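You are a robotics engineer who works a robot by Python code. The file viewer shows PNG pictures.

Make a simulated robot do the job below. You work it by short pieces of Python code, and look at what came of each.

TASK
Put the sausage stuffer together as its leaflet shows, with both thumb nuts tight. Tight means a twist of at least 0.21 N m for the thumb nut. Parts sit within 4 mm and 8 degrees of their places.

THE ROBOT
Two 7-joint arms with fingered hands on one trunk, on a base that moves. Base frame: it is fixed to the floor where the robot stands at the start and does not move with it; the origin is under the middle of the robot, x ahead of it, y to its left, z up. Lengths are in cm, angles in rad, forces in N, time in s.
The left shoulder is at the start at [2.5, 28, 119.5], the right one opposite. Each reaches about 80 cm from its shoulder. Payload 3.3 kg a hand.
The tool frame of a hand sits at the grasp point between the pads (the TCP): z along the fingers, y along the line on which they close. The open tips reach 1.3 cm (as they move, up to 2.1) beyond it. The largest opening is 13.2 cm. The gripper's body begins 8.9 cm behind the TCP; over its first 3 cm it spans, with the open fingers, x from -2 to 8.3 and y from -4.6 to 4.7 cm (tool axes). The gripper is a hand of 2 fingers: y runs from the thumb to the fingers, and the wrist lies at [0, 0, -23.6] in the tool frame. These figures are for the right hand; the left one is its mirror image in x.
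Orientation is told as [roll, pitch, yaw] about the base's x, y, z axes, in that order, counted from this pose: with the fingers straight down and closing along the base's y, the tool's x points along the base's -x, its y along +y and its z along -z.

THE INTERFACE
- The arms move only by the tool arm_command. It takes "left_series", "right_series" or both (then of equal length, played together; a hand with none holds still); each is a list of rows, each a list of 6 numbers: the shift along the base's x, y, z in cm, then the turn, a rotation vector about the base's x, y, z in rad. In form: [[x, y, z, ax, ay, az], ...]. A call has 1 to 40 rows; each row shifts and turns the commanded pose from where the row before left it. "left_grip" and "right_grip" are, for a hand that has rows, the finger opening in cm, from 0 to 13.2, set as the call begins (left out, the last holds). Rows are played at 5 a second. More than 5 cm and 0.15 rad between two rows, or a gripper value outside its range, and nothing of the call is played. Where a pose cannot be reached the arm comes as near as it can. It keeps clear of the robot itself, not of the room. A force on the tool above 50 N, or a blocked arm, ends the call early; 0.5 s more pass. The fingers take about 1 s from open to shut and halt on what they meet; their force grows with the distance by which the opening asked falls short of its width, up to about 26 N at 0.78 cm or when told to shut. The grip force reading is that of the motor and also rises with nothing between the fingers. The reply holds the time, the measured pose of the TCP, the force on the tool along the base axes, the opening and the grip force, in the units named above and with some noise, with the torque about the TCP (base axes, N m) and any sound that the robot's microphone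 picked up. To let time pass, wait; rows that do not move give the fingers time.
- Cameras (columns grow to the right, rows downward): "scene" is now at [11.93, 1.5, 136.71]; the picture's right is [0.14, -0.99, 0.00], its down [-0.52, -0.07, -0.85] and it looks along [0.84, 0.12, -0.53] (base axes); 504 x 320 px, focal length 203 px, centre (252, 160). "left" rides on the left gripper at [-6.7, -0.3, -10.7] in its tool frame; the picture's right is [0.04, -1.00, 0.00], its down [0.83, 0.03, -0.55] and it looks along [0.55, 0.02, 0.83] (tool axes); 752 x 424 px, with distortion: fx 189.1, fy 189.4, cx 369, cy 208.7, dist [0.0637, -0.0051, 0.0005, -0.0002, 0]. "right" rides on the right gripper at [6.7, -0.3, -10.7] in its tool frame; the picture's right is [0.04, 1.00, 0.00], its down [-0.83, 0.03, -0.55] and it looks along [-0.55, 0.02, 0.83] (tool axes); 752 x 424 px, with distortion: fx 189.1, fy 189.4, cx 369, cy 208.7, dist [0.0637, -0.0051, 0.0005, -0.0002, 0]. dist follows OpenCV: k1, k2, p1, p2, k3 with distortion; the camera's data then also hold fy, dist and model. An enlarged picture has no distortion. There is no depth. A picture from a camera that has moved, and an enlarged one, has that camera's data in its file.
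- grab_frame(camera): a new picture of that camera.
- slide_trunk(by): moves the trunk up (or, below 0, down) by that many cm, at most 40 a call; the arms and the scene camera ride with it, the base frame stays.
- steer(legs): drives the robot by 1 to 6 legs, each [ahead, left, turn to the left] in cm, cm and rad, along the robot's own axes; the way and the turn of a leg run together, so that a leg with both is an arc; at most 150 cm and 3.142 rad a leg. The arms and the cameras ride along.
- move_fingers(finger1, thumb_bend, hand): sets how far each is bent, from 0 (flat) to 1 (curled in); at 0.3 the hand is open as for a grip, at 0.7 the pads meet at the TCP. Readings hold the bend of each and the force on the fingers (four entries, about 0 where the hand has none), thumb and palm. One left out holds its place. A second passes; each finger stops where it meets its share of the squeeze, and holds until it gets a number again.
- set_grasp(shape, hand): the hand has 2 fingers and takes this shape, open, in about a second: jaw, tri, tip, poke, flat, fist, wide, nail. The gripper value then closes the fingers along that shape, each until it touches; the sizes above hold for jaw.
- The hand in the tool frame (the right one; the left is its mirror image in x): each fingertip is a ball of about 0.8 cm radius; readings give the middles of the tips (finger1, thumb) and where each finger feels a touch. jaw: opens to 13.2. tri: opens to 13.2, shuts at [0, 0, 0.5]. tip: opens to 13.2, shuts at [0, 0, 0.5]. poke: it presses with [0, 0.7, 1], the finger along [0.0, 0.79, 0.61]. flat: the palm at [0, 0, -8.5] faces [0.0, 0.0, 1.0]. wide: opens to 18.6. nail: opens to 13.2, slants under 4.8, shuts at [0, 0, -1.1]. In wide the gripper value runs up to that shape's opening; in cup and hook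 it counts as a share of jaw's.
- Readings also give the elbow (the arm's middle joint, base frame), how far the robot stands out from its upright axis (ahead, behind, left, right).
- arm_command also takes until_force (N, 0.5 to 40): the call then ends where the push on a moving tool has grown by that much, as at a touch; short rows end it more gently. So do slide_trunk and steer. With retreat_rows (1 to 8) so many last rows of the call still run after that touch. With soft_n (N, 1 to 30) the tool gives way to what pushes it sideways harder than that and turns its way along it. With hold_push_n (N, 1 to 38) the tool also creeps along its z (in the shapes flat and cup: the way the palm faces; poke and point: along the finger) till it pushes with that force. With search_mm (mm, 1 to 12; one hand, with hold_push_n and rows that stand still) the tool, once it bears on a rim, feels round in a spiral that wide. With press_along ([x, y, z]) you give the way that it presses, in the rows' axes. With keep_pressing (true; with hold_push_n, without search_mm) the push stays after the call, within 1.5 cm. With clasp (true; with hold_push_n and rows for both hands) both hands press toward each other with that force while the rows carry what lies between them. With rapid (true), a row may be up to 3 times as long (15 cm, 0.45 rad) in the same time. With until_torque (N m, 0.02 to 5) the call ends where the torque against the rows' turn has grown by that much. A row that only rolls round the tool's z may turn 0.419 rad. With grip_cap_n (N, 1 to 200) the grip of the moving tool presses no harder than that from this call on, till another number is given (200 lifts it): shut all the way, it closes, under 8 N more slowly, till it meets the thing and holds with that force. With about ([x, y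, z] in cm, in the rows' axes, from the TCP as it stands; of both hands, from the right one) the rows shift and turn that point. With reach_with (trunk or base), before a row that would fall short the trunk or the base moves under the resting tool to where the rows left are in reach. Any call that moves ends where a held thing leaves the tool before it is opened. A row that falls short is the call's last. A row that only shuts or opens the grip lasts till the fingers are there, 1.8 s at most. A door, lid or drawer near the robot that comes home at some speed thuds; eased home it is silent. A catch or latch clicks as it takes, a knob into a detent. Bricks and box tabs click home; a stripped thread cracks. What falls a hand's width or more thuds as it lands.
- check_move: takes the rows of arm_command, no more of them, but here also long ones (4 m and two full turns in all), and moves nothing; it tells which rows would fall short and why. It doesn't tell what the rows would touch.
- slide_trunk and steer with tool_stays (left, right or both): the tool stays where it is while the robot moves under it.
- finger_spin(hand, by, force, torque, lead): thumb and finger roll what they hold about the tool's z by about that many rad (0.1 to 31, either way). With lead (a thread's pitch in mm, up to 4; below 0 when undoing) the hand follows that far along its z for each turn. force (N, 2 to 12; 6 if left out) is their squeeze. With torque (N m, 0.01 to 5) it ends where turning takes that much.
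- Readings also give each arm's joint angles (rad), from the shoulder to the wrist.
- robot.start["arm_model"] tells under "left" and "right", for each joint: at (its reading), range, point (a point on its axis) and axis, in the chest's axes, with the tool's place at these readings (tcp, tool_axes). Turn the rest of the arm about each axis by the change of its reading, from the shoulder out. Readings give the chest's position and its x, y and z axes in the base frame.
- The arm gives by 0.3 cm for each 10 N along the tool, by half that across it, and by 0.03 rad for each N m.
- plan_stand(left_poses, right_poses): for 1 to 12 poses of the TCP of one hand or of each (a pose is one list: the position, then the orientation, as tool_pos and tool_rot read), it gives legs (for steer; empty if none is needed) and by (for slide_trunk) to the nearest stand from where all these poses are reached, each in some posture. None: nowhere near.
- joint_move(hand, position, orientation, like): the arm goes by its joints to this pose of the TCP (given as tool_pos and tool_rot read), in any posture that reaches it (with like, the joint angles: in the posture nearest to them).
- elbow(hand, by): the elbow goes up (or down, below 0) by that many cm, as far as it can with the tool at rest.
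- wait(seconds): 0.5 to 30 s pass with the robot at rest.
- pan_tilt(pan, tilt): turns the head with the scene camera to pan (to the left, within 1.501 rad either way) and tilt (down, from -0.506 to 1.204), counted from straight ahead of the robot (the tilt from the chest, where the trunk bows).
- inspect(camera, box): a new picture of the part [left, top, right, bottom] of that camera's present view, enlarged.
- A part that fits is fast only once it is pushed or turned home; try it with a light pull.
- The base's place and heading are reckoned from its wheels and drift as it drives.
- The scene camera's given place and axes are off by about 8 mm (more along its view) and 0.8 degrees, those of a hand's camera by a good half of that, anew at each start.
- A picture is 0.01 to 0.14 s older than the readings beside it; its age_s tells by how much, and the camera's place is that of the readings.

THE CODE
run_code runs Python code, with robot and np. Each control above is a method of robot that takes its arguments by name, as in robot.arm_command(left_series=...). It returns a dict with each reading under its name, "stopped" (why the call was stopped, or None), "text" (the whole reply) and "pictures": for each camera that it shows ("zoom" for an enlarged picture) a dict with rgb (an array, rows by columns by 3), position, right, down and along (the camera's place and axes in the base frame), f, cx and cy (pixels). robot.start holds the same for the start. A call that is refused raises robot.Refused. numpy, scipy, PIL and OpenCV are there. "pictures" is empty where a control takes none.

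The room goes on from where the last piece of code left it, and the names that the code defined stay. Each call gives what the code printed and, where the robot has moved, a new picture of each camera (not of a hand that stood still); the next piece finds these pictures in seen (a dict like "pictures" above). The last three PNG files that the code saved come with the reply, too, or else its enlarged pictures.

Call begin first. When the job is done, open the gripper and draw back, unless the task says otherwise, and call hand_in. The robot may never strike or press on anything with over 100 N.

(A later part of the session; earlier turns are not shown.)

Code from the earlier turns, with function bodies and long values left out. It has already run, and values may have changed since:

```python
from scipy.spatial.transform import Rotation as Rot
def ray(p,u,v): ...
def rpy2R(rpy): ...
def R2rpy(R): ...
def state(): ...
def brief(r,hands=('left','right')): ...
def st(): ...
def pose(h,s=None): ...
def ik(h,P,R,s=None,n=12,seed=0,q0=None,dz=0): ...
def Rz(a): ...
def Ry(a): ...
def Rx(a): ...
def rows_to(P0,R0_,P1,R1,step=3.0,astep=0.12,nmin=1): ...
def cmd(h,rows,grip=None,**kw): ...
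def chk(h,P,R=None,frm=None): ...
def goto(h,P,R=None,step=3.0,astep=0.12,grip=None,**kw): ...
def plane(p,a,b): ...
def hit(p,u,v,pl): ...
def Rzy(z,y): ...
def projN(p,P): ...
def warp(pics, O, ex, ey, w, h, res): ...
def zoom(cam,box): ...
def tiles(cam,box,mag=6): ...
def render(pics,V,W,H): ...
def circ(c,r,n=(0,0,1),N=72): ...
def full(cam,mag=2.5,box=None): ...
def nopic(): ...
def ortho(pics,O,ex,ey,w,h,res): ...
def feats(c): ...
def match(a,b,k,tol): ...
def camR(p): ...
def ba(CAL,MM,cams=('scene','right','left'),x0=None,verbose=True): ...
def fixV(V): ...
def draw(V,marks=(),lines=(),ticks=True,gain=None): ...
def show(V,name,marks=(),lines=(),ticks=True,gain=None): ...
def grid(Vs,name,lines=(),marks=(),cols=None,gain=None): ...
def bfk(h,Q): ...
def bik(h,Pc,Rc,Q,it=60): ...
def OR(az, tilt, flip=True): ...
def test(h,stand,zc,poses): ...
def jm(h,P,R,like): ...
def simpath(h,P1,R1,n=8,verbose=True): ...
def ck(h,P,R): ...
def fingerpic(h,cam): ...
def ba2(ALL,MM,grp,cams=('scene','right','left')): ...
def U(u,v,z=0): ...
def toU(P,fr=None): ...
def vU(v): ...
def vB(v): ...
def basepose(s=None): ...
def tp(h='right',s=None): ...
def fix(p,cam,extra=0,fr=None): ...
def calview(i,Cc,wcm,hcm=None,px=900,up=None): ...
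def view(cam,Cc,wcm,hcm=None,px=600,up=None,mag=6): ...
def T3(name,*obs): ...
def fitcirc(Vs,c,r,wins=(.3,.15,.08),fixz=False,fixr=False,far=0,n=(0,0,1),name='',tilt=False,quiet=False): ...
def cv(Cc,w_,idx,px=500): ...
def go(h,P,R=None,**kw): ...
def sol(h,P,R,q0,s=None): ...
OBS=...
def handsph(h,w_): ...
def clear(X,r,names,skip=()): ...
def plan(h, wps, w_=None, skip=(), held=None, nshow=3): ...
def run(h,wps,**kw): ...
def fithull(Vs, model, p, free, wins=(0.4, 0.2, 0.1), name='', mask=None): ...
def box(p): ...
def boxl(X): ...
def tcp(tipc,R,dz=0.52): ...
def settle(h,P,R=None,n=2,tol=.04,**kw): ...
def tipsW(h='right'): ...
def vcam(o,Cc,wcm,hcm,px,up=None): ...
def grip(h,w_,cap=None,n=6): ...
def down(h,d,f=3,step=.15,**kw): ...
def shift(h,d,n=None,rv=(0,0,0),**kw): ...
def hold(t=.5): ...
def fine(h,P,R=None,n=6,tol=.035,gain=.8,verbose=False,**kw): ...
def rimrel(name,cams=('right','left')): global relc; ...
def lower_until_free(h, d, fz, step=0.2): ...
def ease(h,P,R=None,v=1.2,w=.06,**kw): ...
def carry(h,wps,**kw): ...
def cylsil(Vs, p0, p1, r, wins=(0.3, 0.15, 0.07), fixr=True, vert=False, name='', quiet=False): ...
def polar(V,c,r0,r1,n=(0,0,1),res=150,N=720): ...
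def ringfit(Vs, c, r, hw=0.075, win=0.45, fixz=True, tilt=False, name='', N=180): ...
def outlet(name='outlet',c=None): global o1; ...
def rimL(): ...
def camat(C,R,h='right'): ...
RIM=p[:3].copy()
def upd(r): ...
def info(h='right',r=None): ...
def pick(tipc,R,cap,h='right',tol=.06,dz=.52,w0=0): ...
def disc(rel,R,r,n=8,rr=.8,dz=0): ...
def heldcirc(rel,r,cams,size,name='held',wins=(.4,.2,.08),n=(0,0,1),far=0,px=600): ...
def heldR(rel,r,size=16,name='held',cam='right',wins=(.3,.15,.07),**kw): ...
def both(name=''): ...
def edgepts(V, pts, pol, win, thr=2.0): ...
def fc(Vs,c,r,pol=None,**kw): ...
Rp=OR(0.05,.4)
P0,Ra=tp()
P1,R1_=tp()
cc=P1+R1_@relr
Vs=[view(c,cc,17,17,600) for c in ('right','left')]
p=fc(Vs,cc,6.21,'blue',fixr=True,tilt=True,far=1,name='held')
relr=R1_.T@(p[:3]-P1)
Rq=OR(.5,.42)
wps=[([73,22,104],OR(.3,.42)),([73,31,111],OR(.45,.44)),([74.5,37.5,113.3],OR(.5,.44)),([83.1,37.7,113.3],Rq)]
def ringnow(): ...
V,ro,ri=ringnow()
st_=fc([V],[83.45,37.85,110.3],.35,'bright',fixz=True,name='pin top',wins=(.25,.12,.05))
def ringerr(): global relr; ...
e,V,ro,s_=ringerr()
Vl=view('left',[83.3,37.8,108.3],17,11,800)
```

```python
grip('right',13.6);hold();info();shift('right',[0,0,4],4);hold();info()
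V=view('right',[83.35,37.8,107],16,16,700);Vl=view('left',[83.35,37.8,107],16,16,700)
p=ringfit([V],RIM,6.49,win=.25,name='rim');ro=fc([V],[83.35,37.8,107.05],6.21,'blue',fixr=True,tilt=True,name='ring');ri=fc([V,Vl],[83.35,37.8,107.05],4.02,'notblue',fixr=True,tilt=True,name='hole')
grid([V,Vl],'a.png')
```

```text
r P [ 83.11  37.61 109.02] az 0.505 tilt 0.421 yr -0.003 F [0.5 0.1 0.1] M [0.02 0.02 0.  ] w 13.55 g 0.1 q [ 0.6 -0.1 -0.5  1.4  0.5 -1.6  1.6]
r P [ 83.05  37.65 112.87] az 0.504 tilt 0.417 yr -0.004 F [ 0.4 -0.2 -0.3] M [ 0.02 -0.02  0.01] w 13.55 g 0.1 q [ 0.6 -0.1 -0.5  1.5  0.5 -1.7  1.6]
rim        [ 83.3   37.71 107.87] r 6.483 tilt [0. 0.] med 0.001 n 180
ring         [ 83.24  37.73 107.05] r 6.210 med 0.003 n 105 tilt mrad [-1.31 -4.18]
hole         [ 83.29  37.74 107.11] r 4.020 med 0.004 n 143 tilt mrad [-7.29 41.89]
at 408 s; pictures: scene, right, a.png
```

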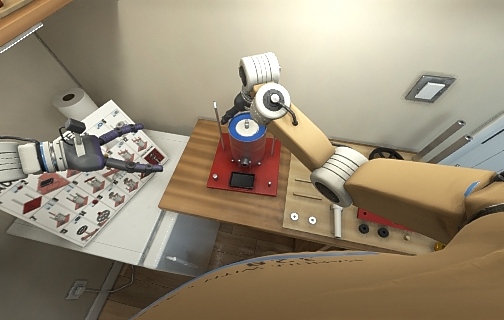

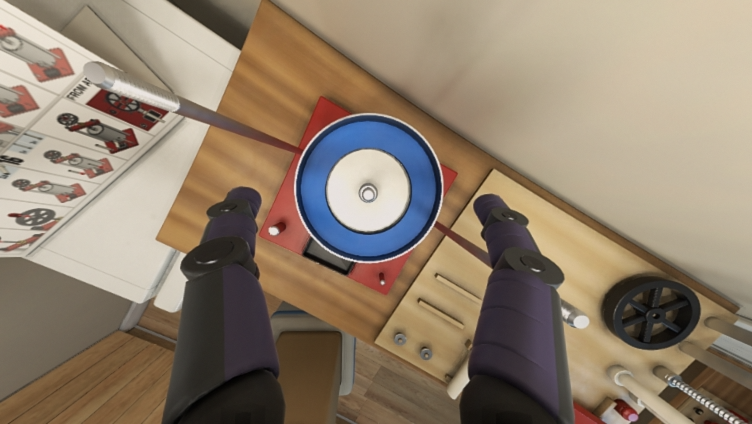

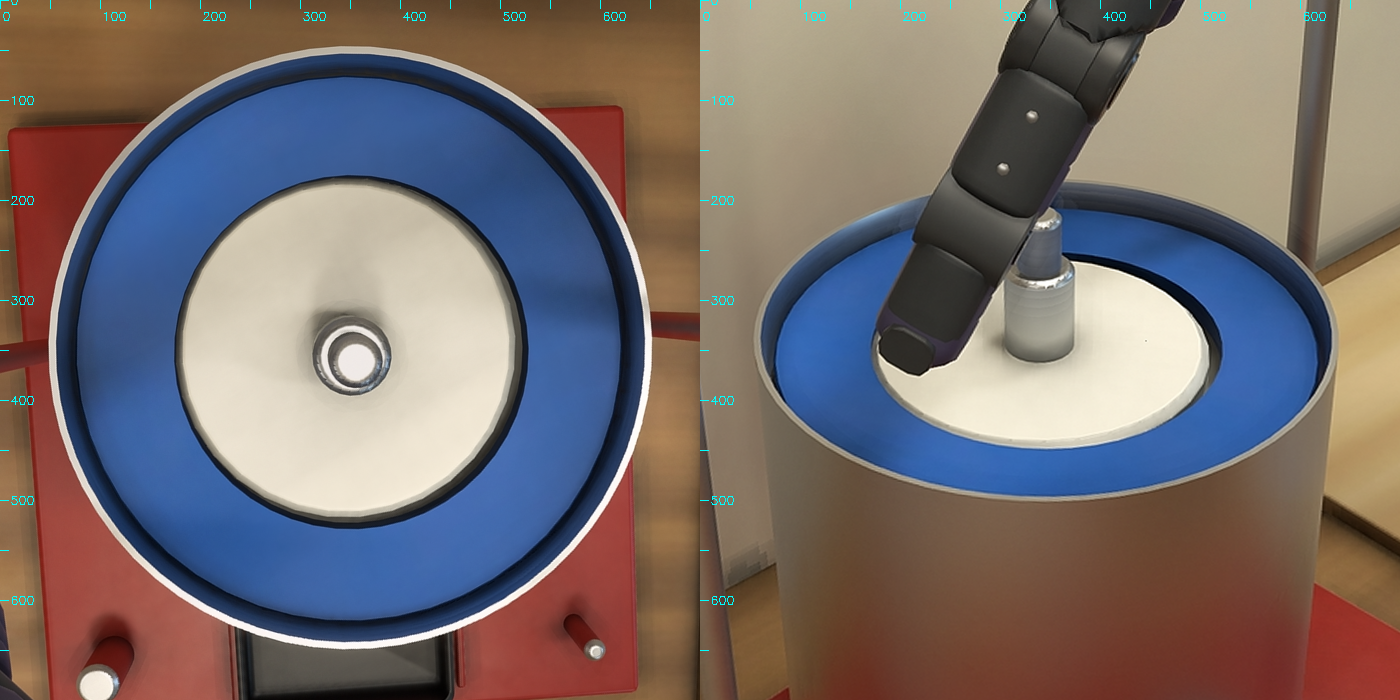

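```python
upd(robot.set_grasp(shape='jaw',hand='right'));grip('right',5.5)
Rp=OR(0.0,.45);g=tcp([75.5,-1,92.15],Rp)
wps=[([80,37,116],OR(.45,.5)),([73,32,115],OR(.4,.55)),([74,16,105],OR(.2,.5)),(g+[0,0,7],Rp),(g+[0,0,3],Rp)]
plan('right',wps,w_=5.5);carry('right',wps,v=3);hold()
V=view('right',[75.5,-1,92],16,14,750);po=fc([V],[75.5,-1,91.1],5.7,fixz=True,wins=(.6,.3,.15,.08),name='plate');ph=fc([V],[*po[0][:2],92.65],.85,fixz=True,wins=(.15,.06),name='hole');phb=fc([V],[*po[0][:2],92.65],1.55,fixz=True,wins=(.2,.1,.06),name='hub');show(V,'a.png',lines=[circ(*po),circ(*ph),circ(*phb)],marks=tipsW())
Vs=cv([75.5,-1,92],7,(0,4,5,7),px=350);fitcirc(Vs,[75.5,-1,92.7],1.55,far=1,name='hub multi');fitcirc(Vs,[75.5,-1,92.7],.85,far=-1,name='hole multi')
```

```text
-> [ 80.  37. 116.] margin 0.20 [ 0.6  0.1 -0.8  1.7  0.6 -1.8  1.8] rodR-j1 2.0; stud-tip 3.2; cyl-tip 4.8
 -> [ 73.  32. 115.] margin 0.10 [ 0.6  0.3 -1.1  2.1  0.6 -1.9  2.2] rodR-mid 3.7; stud-tip 6.0; cyl-tip 6.5
 -> [ 74.  16. 105.] margin 0.11 [ 0.1  0.6 -0.8  2.2  0.8 -1.6  2. ] cyl-tip 6.7; rodR-tip 7.9; stud-tip 10.9
 -> [75.27 -1.   99.62] margin 0.06 [-0.1 -0.3  0.8  2.1  0.1 -1.3  1.1] plate-tip 5.8; noz-tip 6.8; table-tip 7.5
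 -> [75.27 -1.   95.62] margin 0.11 [-0.3 -0.1  0.6  1.9 -0.4 -1.2  1.9] plate-tip 2.2; table-tip 3.5; noz-j2 4.8
  check: every row is in reach
r P [75.13 -0.88 95.55] az 0.001 tilt 0.448 yr -0.000 F [-0.2  0.4  0. ] M [-0.04 -0.02  0.01] w 5.59 g 0.1 q [-0.3 -0.1  0.6  1.9 -0.4 -1.2  1.9]
plate        [75.3  -0.97 91.1 ] r 5.700 med 0.003 n 94 
hole         [75.29 -0.98 92.65] r 0.883 med 0.001 n 108 
hub          [75.3  -0.98 92.65] r 1.554 med 0.002 n 112 
hub multi    [75.4  -0.91 92.84] r 1.527 med 0.005 n 188 
hole multi   [75.4  -0.91 92.83] r 0.860 med 0.005 n 221
at 423 s; pictures: scene, right, a.png
```

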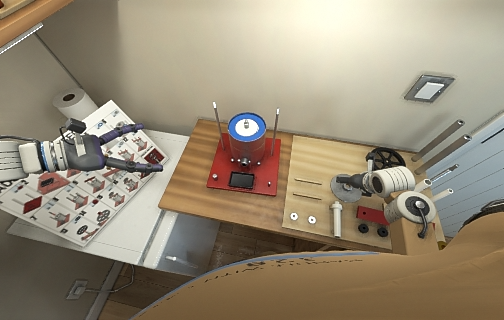

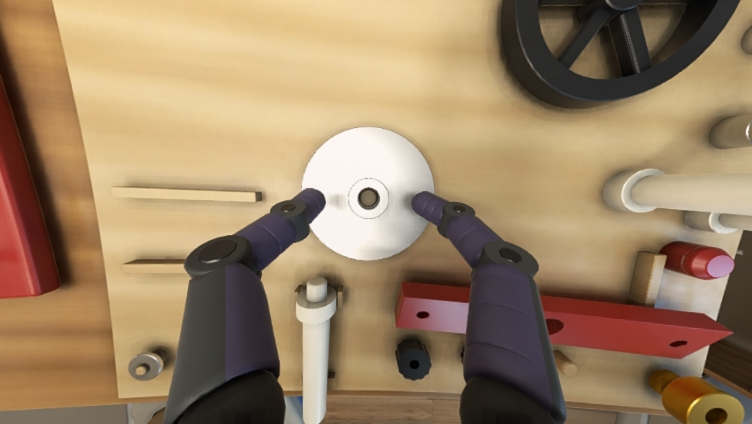

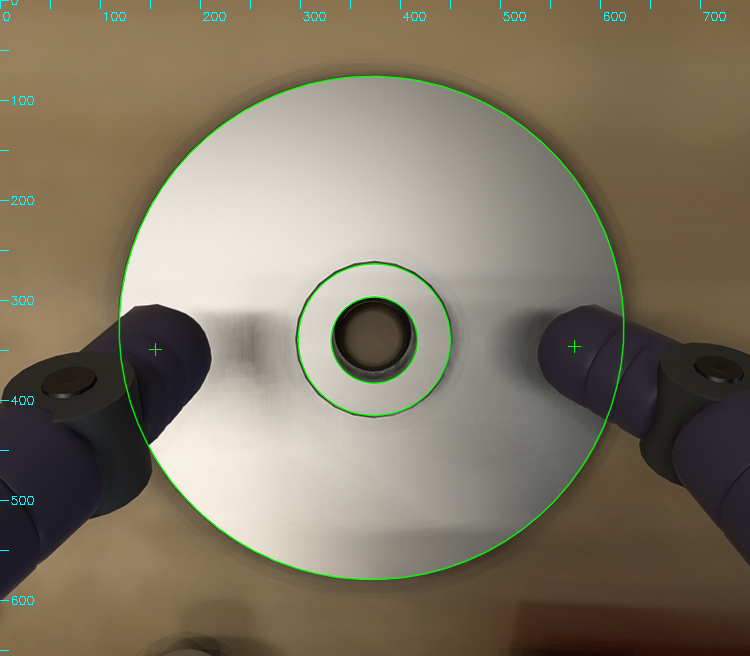

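```python
OBS.pop('plate')
pick([75.3,-.97,92.22],Rp,16)
P0,Ra=tp();shift('right',[0,0,1.2],4);shift('right',[0,0,4],4);hold();info()
relg=Ra.T@(np.array([75.3,-.97,91.1])-P0)
Rq=OR(.5,.45)
wps=[([74,14,102],OR(.2,.47)),([72,26,108],OR(.4,.47)),([72,34,113.5],OR(.45,.47)),([76,37.6,114],Rq),([83.1,37.7,114],Rq)]
plan('right',wps,held=disc(relg,Rp,5.7,12,dz=-.15,rr=.3));carry('right',wps,v=2.2);hold()
P1,R1_=tp();cc=P1+R1_@relg;Vs=[view(c,cc,15,15,600) for c in ('right','left')]
p=fc(Vs,cc,5.7,fixr=True,tilt=True,name='plate');print('exp',cc);grid(Vs,'a.png',lines=[circ(p[:3],5.7,Rot.from_rotvec([p[4],p[5],0]).apply([0,0,1]))])
```

```text
pos err [ 0.03  0.01 -0.02]
r P [75.03 -0.99 92.7 ] az 0.001 tilt 0.448 yr -0.000 F [-0.7  0.2  0.3] M [ 0.02 -0.    0.01] w 2.74 g 7.6 q [-0.3 -0.   0.5  1.8 -0.3 -1.1  1.9]
  forces [5.7, 0.1, 0.1, 0.0, 6.1, 0.0] touch [[0.2, 1.57, 0.65], [0.18, -1.65, 0.65]]
r P [75.03 -0.93 97.88] az 0.001 tilt 0.448 yr -0.000 F [ 0.4 -0.6 -1.4] M [-0.01  0.   -0.01] w 2.58 g 15.5 q [-0.3 -0.1  0.7  2.  -0.6 -1.2  1.9]
 -> [ 74.  14. 102.] margin 0.32 [-0.2  0.4 -0.5  2.1  0.7 -1.4  1.7] noz-HELD 2.1; bridgeL-HELD 4.7; table-HELD 5.4
 -> [ 72.  26. 108.] margin 0.27 [ 0.3  0.4 -1.   2.1  0.7 -1.7  2. ] cyl-HELD 3.8; rodR-HELD 5.7; pegR-HELD 8.2
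 -> [ 72.   34.  113.5] margin 0.10 [ 0.5  0.2 -1.   2.   0.6 -1.9  2. ] cyl-HELD 1.7; rodR-HELD 5.4; stud-HELD 5.5
 -> [ 76.   37.6 114. ] margin 0.12 [ 0.6  0.1 -0.8  1.7  0.6 -1.8  1.8] stud-HELD 1.7; cyl-HELD 3.8; rodL-HELD 5.8
 -> [ 83.1  37.7 114. ] margin 0.21 [ 0.6 -0.  -0.6  1.5  0.6 -1.7  1.5] stud-HELD 1.5; rodR-j1 2.8; rodL-HELD 3.7
  check: every row is in reach
r P [ 83.23  37.64 113.89] az 0.501 tilt 0.447 yr -0.002 F [-1.3  0.3 -1.1] M [-0.06  0.01 -0.01] w 2.55 g 15.9 q [ 0.6 -0.1 -0.3  1.5 -0.1 -1.7  2. ]
plate        [ 83.64  37.83 112.23] r 5.700 med 0.006 n 171 tilt mrad [ 5.59 14.28]
exp [ 83.44  37.8  112.29]
at 443 s; pictures: scene, right, a.png
```

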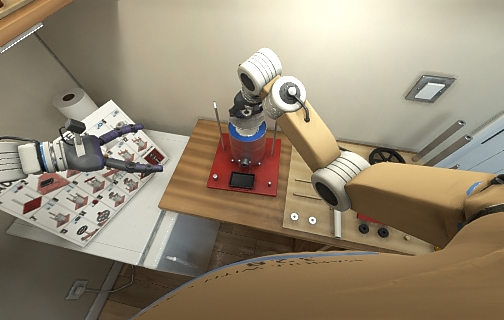

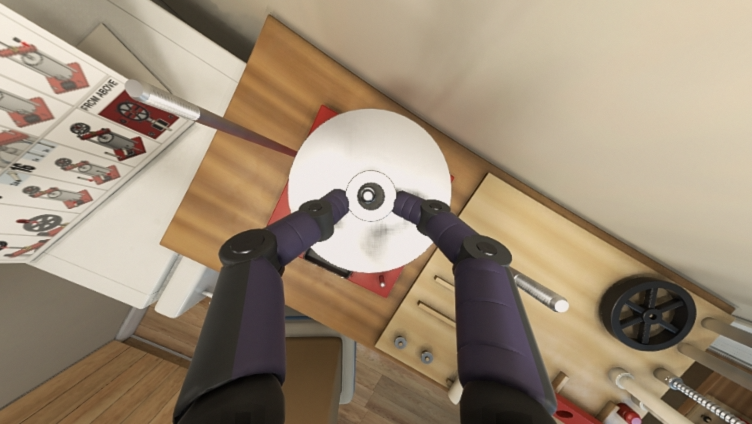

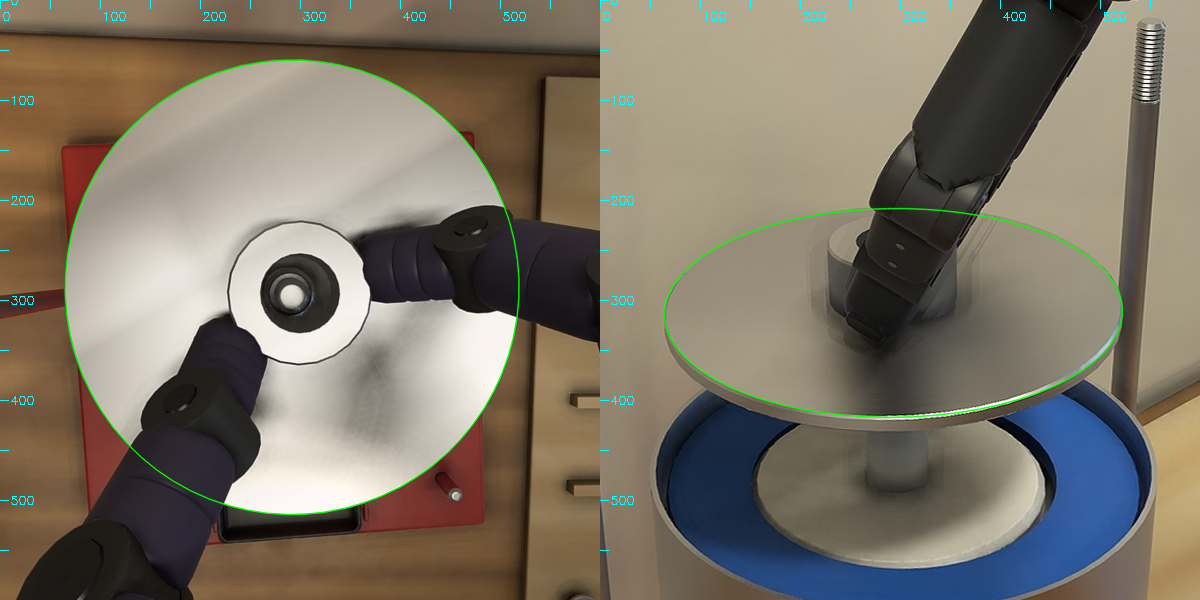

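```python
PIN=np.array([83.38,37.88,110.3])
def plateerr():
    global relg,PIN
    P1,R1_=tp();cc=P1+R1_@relg;V=view('right',cc,14,14,700)
    ro=fc([V],cc,5.7,fixr=True,wins=(.3,.15,.07),quiet=True);relg=R1_.T@(ro[0]-P1)
    V2=view('right',[*ro[0][:2],110.3],4,4,400)
    s_=fc([V2],PIN,.345,'bright',fixz=True,fixr=True,wins=(.25,.12,.05),quiet=True);PIN=s_[0]
    e=(s_[0]-ro[0])[:2];print('plate',ro[0],'pin',s_[0],'need',e.round(3));return e,V2,s_
def nudge(e,dz=0,h='right',gain=.8):
    d=np.r_[np.array(e)[:2]*gain,dz];n=max(1,int(np.ceil(np.linalg.norm(d)/.3)))
    return cmd(h,[np.r_[vB(d/n),0,0,0]]*n+[[0]*6]*2,until_force=3)
e,V2,s_=plateerr();nudge(e,-.8);e,V2,s_=plateerr();nudge(e,-.8);e,V2,s_=plateerr();nudge(e,-.7);e,V2,s_=plateerr();info()
for i in range(3):
    if np.linalg.norm(e)<.05: break
    nudge(e,-.05,gain=.6);e,V2,s_=plateerr()
show(V2,'a.png',lines=[circ(*s_)])
```

```text
plate [ 83.6   37.85 112.22] pin [ 83.41  37.9  110.3 ] need [-0.19  0.05]
plate [ 83.54  37.83 111.43] pin [ 83.43  37.81 110.3 ] need [-0.11 -0.02]
plate [ 83.25  37.78 110.63] pin [ 83.33  37.81 110.3 ] need [0.08 0.03]
plate [ 83.48  37.84 110.14] pin [ 83.44  37.87 110.3 ] need [-0.04  0.03]
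r P [ 83.11  37.64 111.62] az 0.499 tilt 0.451 yr -0.003 F [ 0.1 -0.3 -1. ] M [0.02 0.04 0.01] w 2.55 g 15.9 q [ 0.6 -0.  -0.4  1.5 -0.1 -1.6  2.1]
at 447 s; pictures: scene, right, a.png
```

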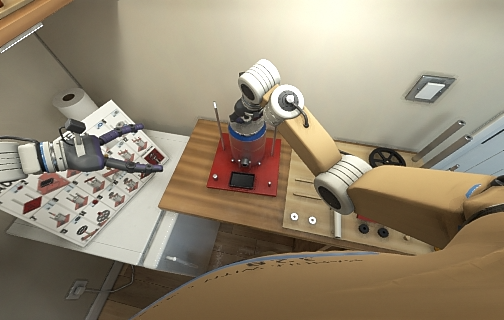

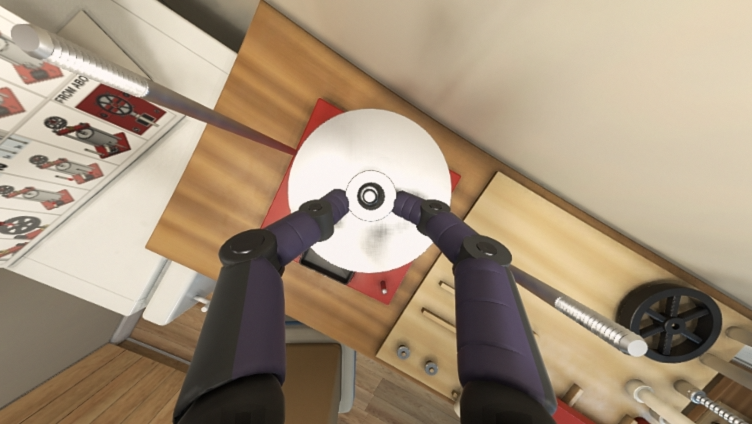

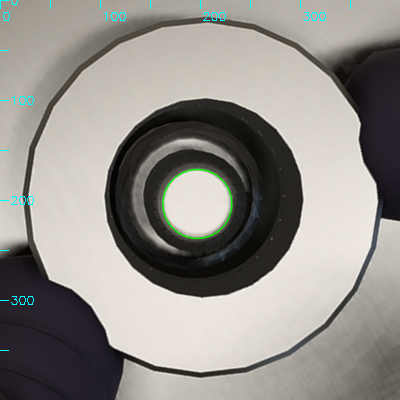

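```python
down('right',3.0,f=3,step=.12);hold();info();e,V2,s_=plateerr();show(V2,'a.png')
```

```text
>> t=451.3 stopped in row 19 (right hand): the force on the tool changed by as much as was asked; the commanded pose now lies on the row's line, as far along as the tool got
r P [ 83.    37.79 109.51] az 0.497 tilt 0.451 yr -0.003 F [-1.7 -2.1 -1.6] M [-0.02  0.02 -0.04] w 2.54 g 15.9 q [ 0.5 -0.  -0.4  1.5 -0.1 -1.6  2.1]
plate [ 83.39  37.93 107.99] pin [ 83.42  37.83 110.3 ] need [ 0.03 -0.1 ]
at 452 s; pictures: scene, right, a.png
```

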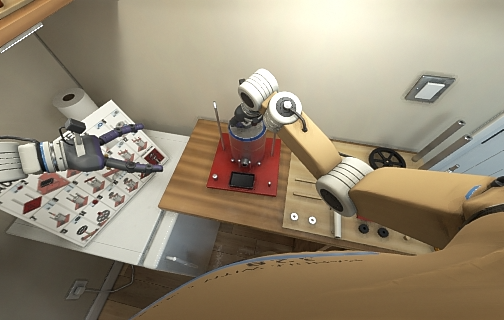

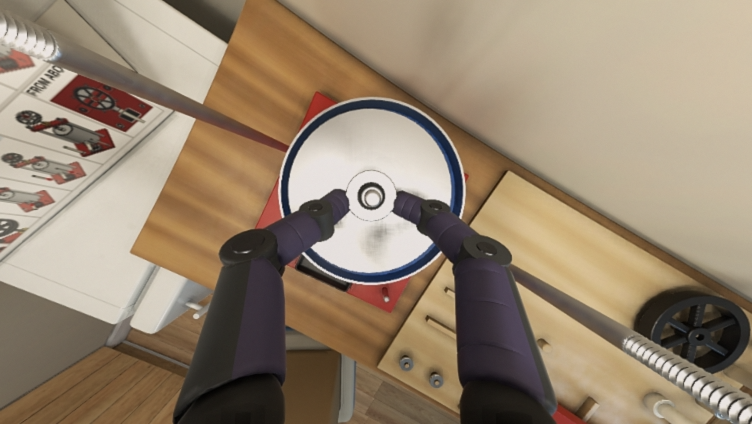

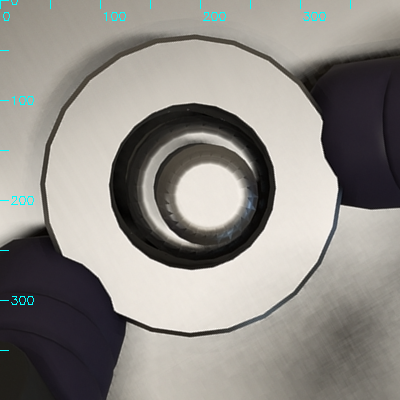

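```python
cmd('right',[np.r_[vB([-.04,-.1,0]),0,0,0],[0]*6,[0]*6]);info()
down('right',.9,f=3,step=.1);hold();info()
grip('right',6);shift('right',[0,0,3.5],4);hold();info()
V=view('right',[83.35,37.8,107.5],16,16,600);Vl=view('left',[83.35,37.8,108],16,16,600)
p=ringfit([V],RIM,6.49,win=.25,name='rim');ro=fc([V],[83.38,37.85,107.5],5.7,'notblue',fixr=True,tilt=True,name='plate');s_=fc([V],PIN,.345,'bright',fixz=True,fixr=True,wins=(.25,.12,.05),name='pin')
grid([V,Vl],'a.png')
Vs=cv([80.9,-28.05,99],18,(0,3,4,8,13),px=600);Vs=[dict(v,rgb=v['rgb'][:,180:420].copy(),cx=v['cx']-180) for v in Vs];grid(Vs,'b.png')
```

```text
r P [ 83.02  37.76 109.54] az 0.499 tilt 0.453 yr -0.003 F [-0.2 -0.3 -2.3] M [-0.02  0.02  0.01] w 2.54 g 15.8 q [ 0.5 -0.  -0.4  1.5 -0.1 -1.6  2.1]
  >> t=454.5 stopped in row 8 (right hand): the force on the tool changed by as much as was asked; the commanded pose now lies on the row's line, as far along as the tool got
r P [ 82.98  37.59 109.06] az 0.499 tilt 0.453 yr -0.003 F [-0.4 -0.2 -1.1] M [ 0.01 -0.02  0.01] w 2.51 g 16.2 q [ 0.5 -0.  -0.4  1.5 -0.1 -1.5  2.1]
r P [ 82.86  37.63 112.59] az 0.499 tilt 0.453 yr -0.003 F [-0.6  0.1 -0.6] M [-0.   -0.02  0.  ] w 6.08 g 0.0 q [ 0.6 -0.1 -0.4  1.5 -0.1 -1.7  2. ]
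rim        [ 83.26  37.77 107.87] r 6.479 tilt [0. 0.] med 0.001 n 155
plate        [ 83.42  37.86 107.47] r 5.700 med 0.003 n 86 tilt mrad [ 7.3  14.38]
pin          [ 83.33  37.89 110.3 ] r 0.345 med 0.004 n 76
at 459 s; pictures: scene, right, a.png, b.png
```

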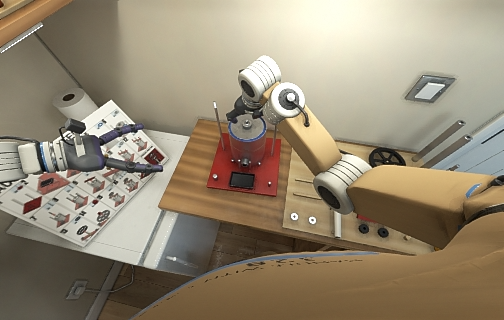

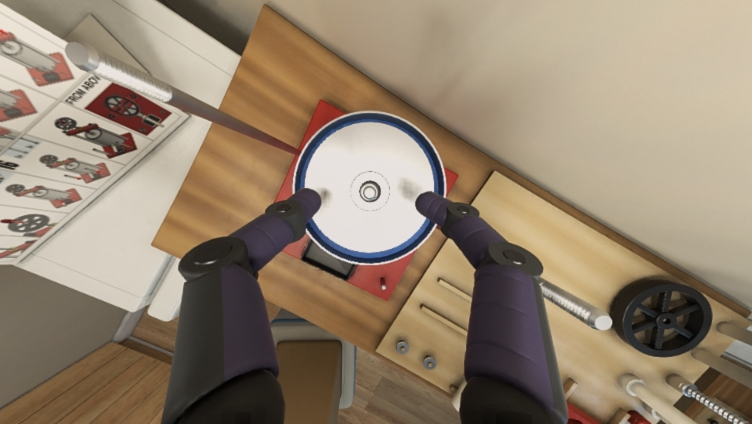

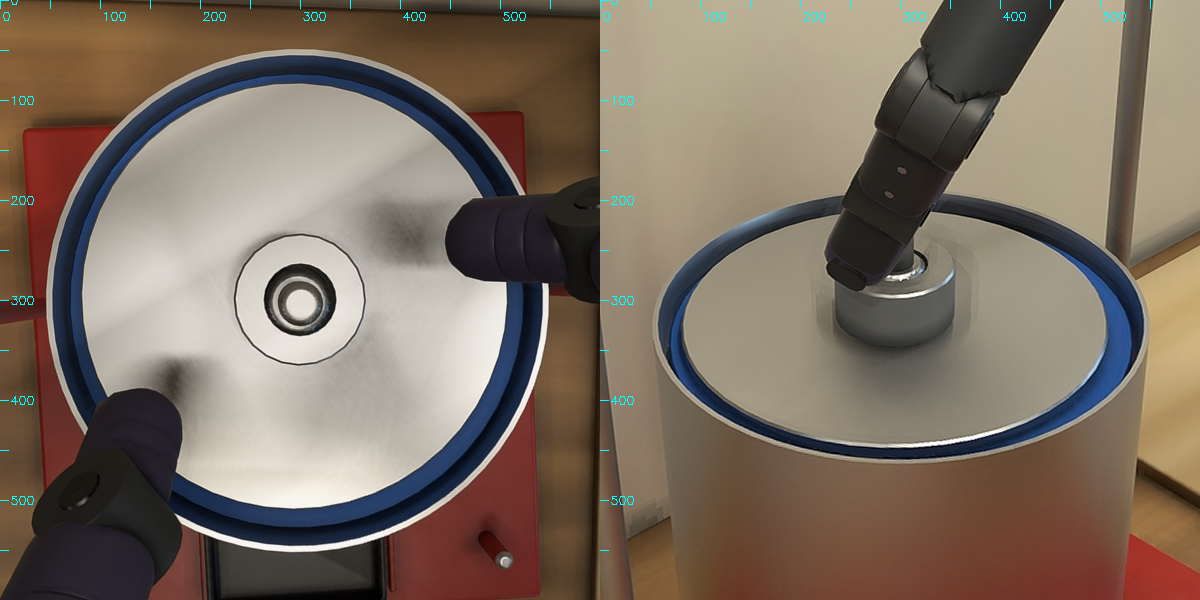

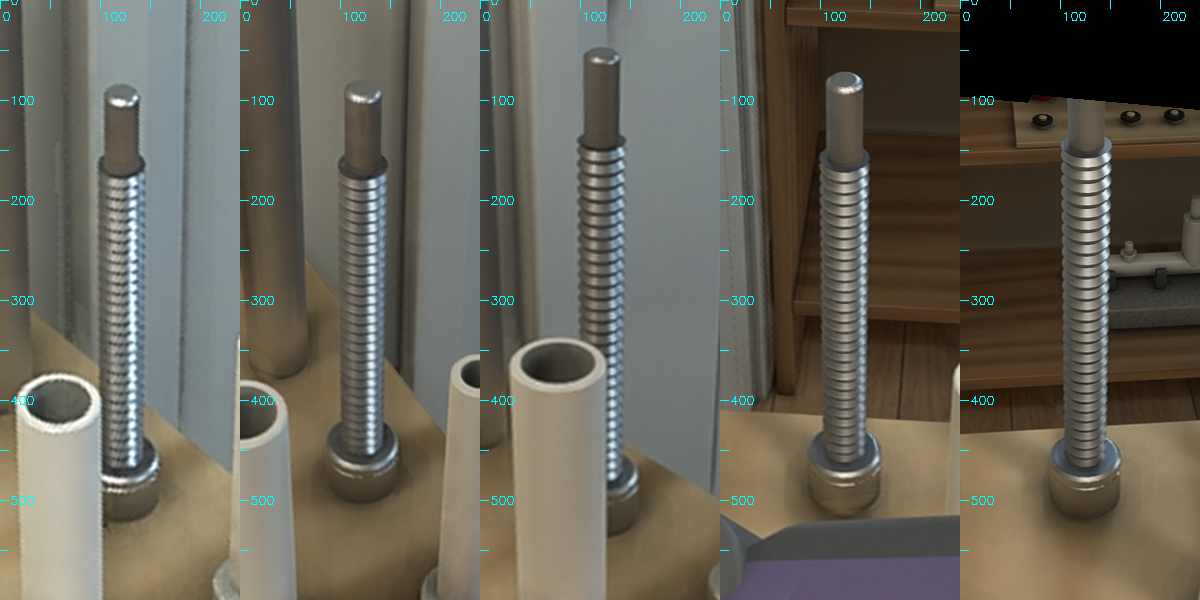

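```python
Vs=cv([80.9,-28.05,99],19,(0,3,4,8,13),px=900)
a,b,r_=cylsil(Vs,[80.9,-28.05,95],[80.9,-28.05,103],.7,fixr=False,vert=True,name='thread')
cylsil(Vs[:4],[*a[:2],104.4],[*a[:2],106.2],.5,fixr=False,vert=True,name='top pin',wins=(.15,.07))
cylsil([Vs[1],Vs[3],Vs[4]],[*a[:2],91.1],[*a[:2],92.1],1.15,fixr=False,vert=True,name='cup',wins=(.2,.1,.05))
SP=a.copy()
def zat(V,u_,v_,xy):
    o,d=ray(V,u_,v_);t=((np.array(xy)-o[:2])@d[:2])/(d[:2]@d[:2]);return (o+d*t)[2]
Vq=calview(4,[80.9,-28.05,99],18,18,600);print('top',zat(Vq,302,55,SP[:2]),'shoulder',zat(Vq,302,143,SP[:2]))
Vq=calview(8,[80.9,-28.05,99],18,18,600);print('top',zat(Vq,304,79,SP[:2]),'shoulder',zat(Vq,304,159,SP[:2]),'cup top',zat(Vq,304,452,SP[:2]))
Vs=cv([90,-28.1,102],25,(0,3,8,13,1),px=900)
TN=cylsil(Vs,[87.25,-28.15,100],[87.25,-28.15,110],1.0,fixr=False,vert=True,name='tube near');TF=cylsil(Vs[:4],[93.3,-28.2,100],[93.3,-28.2,110],1.0,fixr=False,vert=True,name='tube far')
Vs=cv([*TN[0][:2],112.75],4,(0,1,3,8),px=300);fitcirc(Vs,[*TN[0][:2],112.75],.45,name='tube hole',wins=(.15,.07));grid(Vs,'a.png')
OBS['stud']=(83.4,37.87,1.6,110.5)
Rp=OR(-.5,1.0);g=tcp([*SP[:2],103],Rp);Rq=OR(.6,1.0)
rod=lambda R,L,r,n=6,top=0:[(R.T@np.array([0,0,top-k])+[0,0,.5],r) for k in np.linspace(0,L,n)]
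plan('right',[([82,36,121],OR(.5,.6)),([86,22,123],OR(.4,.9)),([87,3,114],OR(0,1.0)),([80,-19,111],Rp),(g-Rp[:,2]*4,Rp),(g,Rp)],w_=4,skip=('spindle',))
```

```text
thread     [ 80.87 -27.93  95.  ] [ 80.87 -27.93 103.  ] r 0.561 med 0.008 n 56
top pin    [ 80.77 -27.98 104.4 ] [ 80.77 -27.98 106.2 ] r 0.504 med 0.004 n 54
cup        [ 80.83 -27.88  91.1 ] [ 80.83 -27.88  92.1 ] r 1.147 med 0.007 n 31
top 106.77240505115275 shoulder 104.1850471139935
top 106.94755368320988 shoulder 104.2981471280754 cup top 92.61186428072841
tube near  [ 87.05 -28.07 100.  ] [ 87.05 -28.07 110.  ] r 1.085 med 0.006 n 52
tube far   [ 93.08 -28.23 100.  ] [ 93.08 -28.23 110.  ] r 1.090 med 0.003 n 54
tube hole    [ 87.03 -28.08 112.8 ] r 0.456 med 0.006 n 234 
 -> [ 82.  36. 121.] margin 0.18 [ 0.7  0.1 -0.7  1.8  0.5 -1.8  1.7] rodR-j1 2.2; stud-tip 2.5; cyl-tip 4.8
 -> [ 86.  22. 123.] margin 0.19 [ 0.3  0.4 -0.4  2.2  0.7 -1.6  1.6] rodR-tip 3.2; wall-tip 8.7; stud-tip 9.5
 -> [ 87.   3. 114.] margin 0.23 [-0.3  0.3  0.1  2.2  0.4 -1.   1.7] rodR-tip 5.6; wall-tip 8.7; cyl-tip 15.4
 -> [ 80. -19. 111.] margin 0.28 [-0.5  0.   0.7  2.2  0.2 -0.9  1.9] nozB-tip 8.2; tubeN-tip 8.6; wall-tip 9.1
 -> [ 77.53 -26.1  105.44] margin 0.35 [-0.4 -0.1  1.1  1.9 -0.3 -0.6  2. ] nozS-tip 2.9; nozB-tip 3.0; tubeN-tip 7.2
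 -> [ 80.48 -27.72 103.28] margin 0.37 [-0.2  0.   1.2  1.7 -0.3 -0.6  1.8] nozS-j2 2.5; nozB-j2 2.9; tubeN-tip 3.8
  check: every row is in reach
at 459 s; pictures: scene, a.png
```

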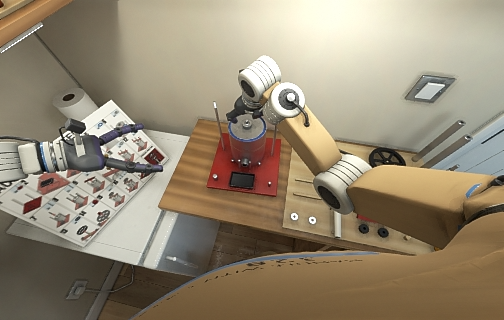

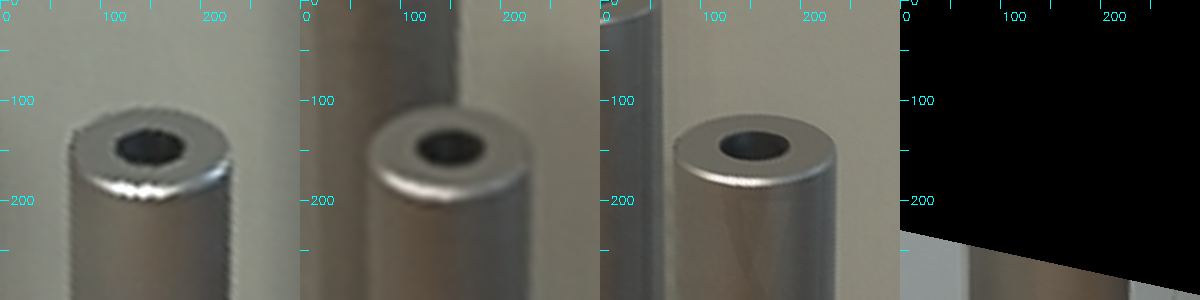

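```python
OBS['tubeN']=(87.04,-28.08,1.1,112.8);OBS['tubeF']=(93.08,-28.2,1.1,112.8);SP=np.array([80.8,-27.95,0])
g=tcp([*SP[:2],102.8],Rp);grip('right',4.2)
carry('right',[([82,36,121],OR(.5,.6)),([86,22,123],OR(.4,.9)),([87,3,114],OR(0,1.0)),([80,-19,111],Rp),(g-Rp[:,2]*3.5,Rp)],v=3,w=.1);hold()
V=view('right',[*SP[:2],101],14,20,600);Vt=view('right',[*SP[:2],106.8],3,3,300)
s_=fc([Vt],[*SP[:2],106.8],.38,fixz=True,wins=(.25,.1,.05),name='top');a,b,_=cylsil([V],[*SP[:2],104.4],[*SP[:2],106.3],.5,vert=True,name='pin',wins=(.2,.1,.05))
show(V,'a.png',lines=[circ([*SP[:2],z],r) for z,r in ((106.8,.5),(104.2,.7),(92.6,1.15))],marks=tipsW());show(Vt,'b.png',lines=[circ(*s_)])
```

```text
r P [ 77.64 -26.24 104.77] az -0.499 tilt 0.997 yr 0.003 F [-0.9  0.1 -0.3] M [ 0.01 -0.01 -0.04] w 4.06 g 0.1 q [-1.1  0.9  0.1  1.8  0.7 -0.7  2.9]
top          [ 80.73 -28.06 106.8 ] r 0.482 med 0.009 n 87 
pin        [ 80.74 -28.08 104.4 ] [ 80.74 -28.08 106.3 ] r 0.500 med 0.001 n 22
at 473 s; pictures: scene, right, a.png, b.png
```

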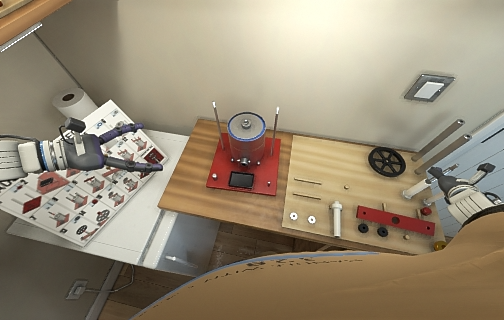

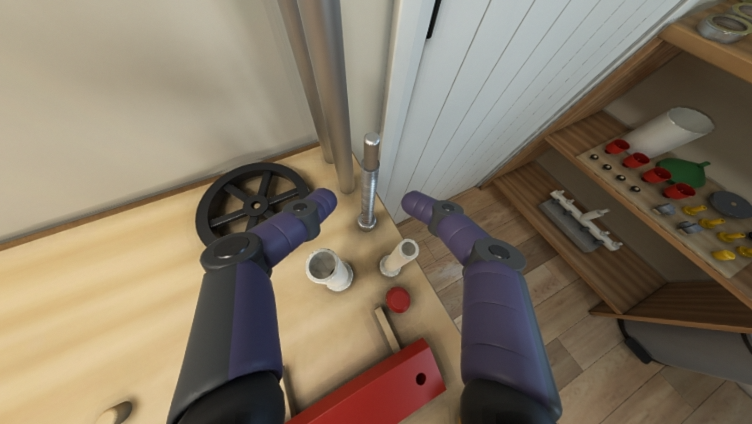

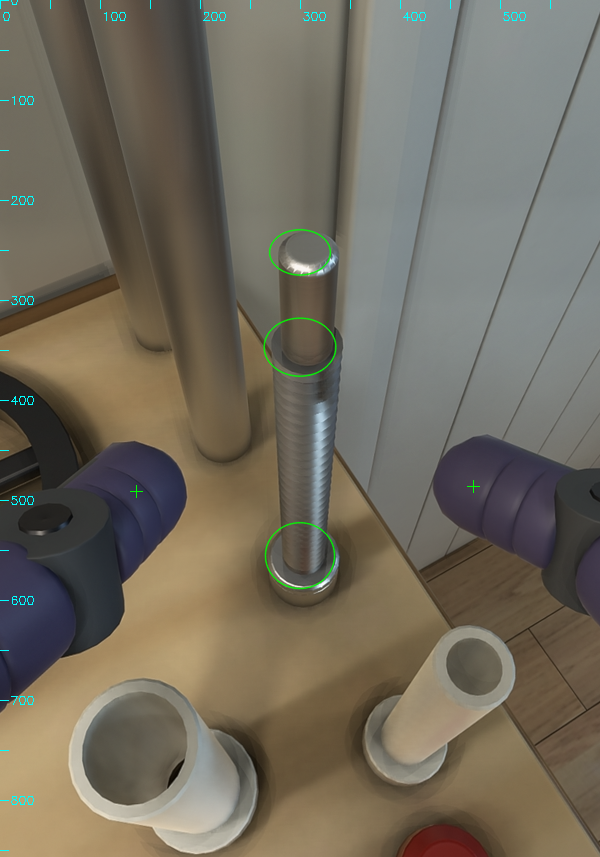

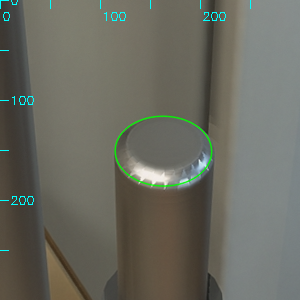

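```python
r=upd(robot.elbow(hand='right',by=-3));info();print(toU(r['right_elbow']))
hold();Vt=view('right',[*SP[:2],106.8],3,3,300);s_=fc([Vt],[80.74,-28.07,106.7],.5,fixz=True,fixr=True,far=-1,wins=(.2,.1,.05),name='top')
V=view('right',[*SP[:2],101],8,16,400);a,b,_=cylsil([V],[80.74,-28.07,104.4],[80.74,-28.07,106.3],.5,vert=True,name='pin',wins=(.2,.1,.05))
pick([*a[:2],102.8],Rp,20)
P0,Ra=tp();rels=Ra.T@(np.array([*a[:2],90.8])-P0);relt=Ra.T@(np.array([*a[:2],106.8])-P0)
shift('right',[0,0,1.5],5);hold();info()
P1,R1_=tp();V=view('right',P1+R1_@(rels+relt)/2,10,16,500);show(V,'a.png',lines=[circ(P1+R1_@rels+[0,0,1.8],1.15),circ(P1+R1_@relt,.5)],marks=tipsW())
```

```text
r P [ 77.61 -26.19 104.8 ] az -0.502 tilt 0.996 yr 0.005 F [-0.9  0.1 -0.1] M [-0.03  0.    0.  ] w 4.06 g 0.0 q [-1.   0.7  0.2  1.8  0.6 -0.7  2.7]
[ 39.77 -23.21 132.5 ]
top          [ 80.83 -28.13 106.7 ] r 0.500 med 0.011 n 33 
pin        [ 80.73 -28.08 104.4 ] [ 80.73 -28.08 106.3 ] r 0.500 med 0.001 n 28
pos err [ 0.1  -0.09  0.02]
r P [ 80.26 -27.8  103.02] az -0.500 tilt 0.996 yr 0.004 F [ 0.7 -0.  -0.4] M [ 0.01  0.02 -0.03] w 0.87 g 19.8 q [-0.8  0.6  0.4  1.7  0.3 -0.6  2.6]
  forces [17.8, 0.0, 0.1, 0.0, 17.7, 0.0] touch [[0.13, 0.9, 0.61], [0.08, -0.37, 0.52]]
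r P [ 80.26 -27.9  104.61] az -0.500 tilt 0.996 yr 0.004 F [-0.3  0.1 -2.1] M [ 0.02 -0.   -0.01] w 0.87 g 19.7 q [-0.8  0.5  0.5  1.8  0.2 -0.6  2.6]
at 485 s; pictures: scene, right, a.png
```

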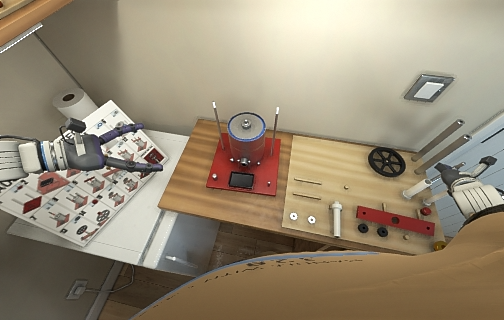

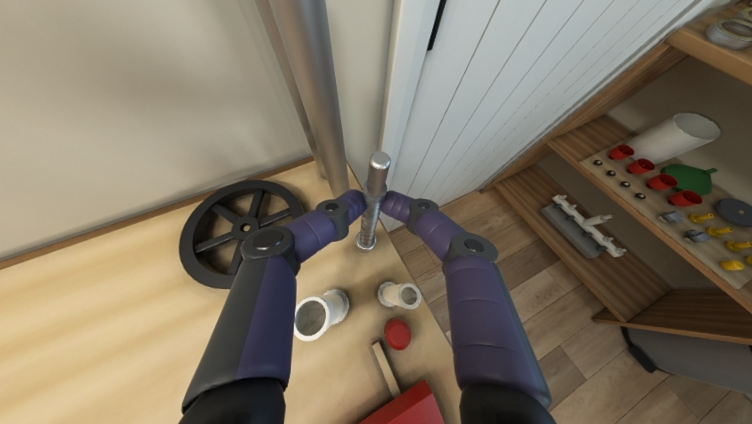

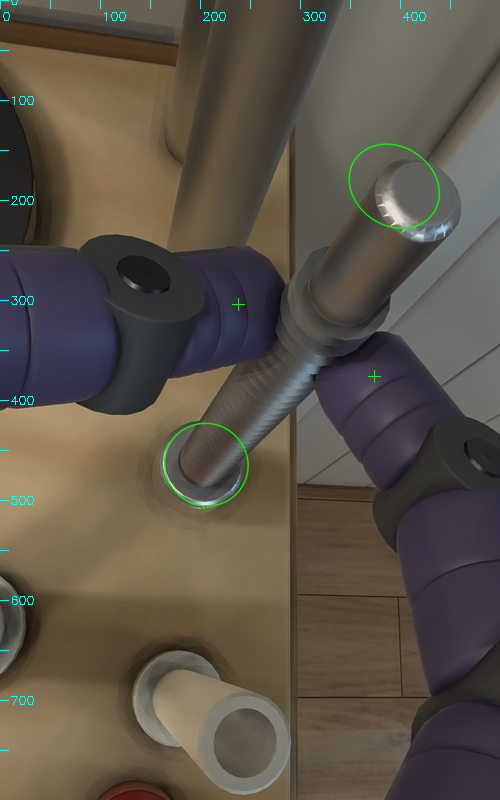

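```python
OBS.pop('spindle')
held=[(rels*t+relt*(1-t),1.15 if t>.85 else .7) for t in np.linspace(0,.95,9)]
Rq=OR(.6,1.0)
wps=[([80.4,-27.5,109],Rp),([82,-12,111],OR(-.25,1.0)),([87,5,117],OR(.1,1.0)),([89,20,125.5],OR(.4,1.0)),([88.5,33,125.5],Rq),([83,37.6,125.5],Rq)]
plan('right',wps,held=held)
Rl=OR(-1.15,1.45,False);Pl=camat([72,66,120],Rl,'left');print(Pl)
plan('left',[(Pl,Rl)])
```

```text
-> [ 80.4 -27.5 109. ] margin 0.44 [-0.3  0.   1.2  1.9 -0.4 -0.8  2. ] table-HELD 2.7; nozS-HELD 3.5; tubeN-HELD 3.9
 -> [ 82. -12. 111.] margin 0.32 [-0.4  0.   0.7  2.2 -0.1 -0.9  1.9] nozB-HELD 2.3; tubeN-HELD 4.0; nozS-HELD 4.1
 -> [ 87.   5. 117.] margin 0.23 [-0.2  0.2  0.3  2.3 -0.1 -1.1  1.9] wheel-HELD 6.2; table-HELD 8.0; wall-HELD 8.3
 -> [ 89.   20.  125.5] margin 0.22 [ 0.2  0.1 -0.   2.2  0.4 -1.5  1.3] wall-HELD 6.3; rodR-HELD 8.1; cyl-HELD 12.3
 -> [ 88.5  33.  125.5] margin 0.31 [ 0.4 -0.1 -0.2  2.   0.4 -1.4  1.2] rodR-HELD 3.8; cyl-HELD 5.1; stud-HELD 5.5
 -> [ 83.   37.6 125.5] margin 0.42 [ 0.6  0.3 -0.9  2.   0.8 -1.5  1.6] stud-HELD 2.4; cyl-HELD 5.0; rodR-HELD 5.8
  check: every row is in reach
[ 76.28  57.16 112.06]
 -> [ 76.28  57.16 112.06] margin -1.00 [ 1.1  0.2 -1.7  0.4 -0.   1.3  2.6] sideshelf-elbow -0.5; rodL-tip 10.8; wall-tip 13.0
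  check: left hand would fall short: row 2, 3 (row 2: the arm is stretched; short by 0.4 cm and 0.017 rad; the last pose is in reach with the trunk moved by -25.0 cm; with reach_with the robot looks for a place from which the rows are in reach)
at 485 s; pictures: scene
```

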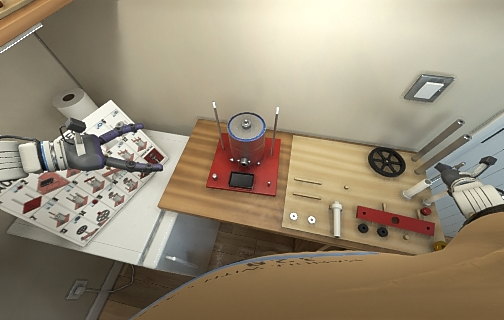

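```python
for C_,Rl in (([66,64,124],OR(-.5,1.4,False)),([64,62,122],OR(-.45,1.4,False))):
    Pl=camat(C_,Rl,'left');plan('left',[(Pl,Rl)],w_=1)
grip('left',1);carry('left',[(Pl,Rl)],v=3,w=.1)
carry('right',wps,v=2.2);hold()
P1,R1_=tp();b0=P1+R1_@rels;t0_=P1+R1_@relt
Vs=[view(c,[83.3,37.8,118],10,24,330) for c in ('right','left','scene')]
grid(Vs,'a.png',lines=[circ(b0,1.15),circ(t0_,.5),circ(PIN,.35)])
```

```text
-> [ 74.4   59.75 115.58] margin 0.42 [ 0.6  0.3 -0.4  1.  -0.8  0.2  1.9] sideshelf-j5 0.7; rodL-tip 12.5; cyl-tip 16.9
  check: every row is in reach
 -> [ 72.6   58.18 113.58] margin 0.42 [ 0.5  0.3 -0.4  1.2 -0.7  0.1  1.9] sideshelf-j5 1.0; rodL-tip 12.6; cyl-tip 15.6
  check: every row is in reach
l P [ 72.61  58.13 113.46] az -0.442 tilt 1.399 yr 0.006 F [ 0.4 -0.3  0.8] M [ 0.01  0.01 -0.03] w 0.98 g 0.1 q [ 0.4  0.3 -0.4  1.2 -0.7  0.1  1.9]
  >> t=502.1 the right upper arm leant on something, up to 24 N
  >> t=504.4 the right upper arm leant on something, up to 27 N
r P [ 83.15  37.54 125.56] az 0.598 tilt 0.995 yr 0.001 F [ 0.3 -0.4 -1.6] M [0.   0.01 0.02] w 0.82 g 20.3 q [ 0.5  0.2 -0.5  2.  -0.3 -1.5  2.4]
at 506 s; pictures: scene, right, left, a.png
```

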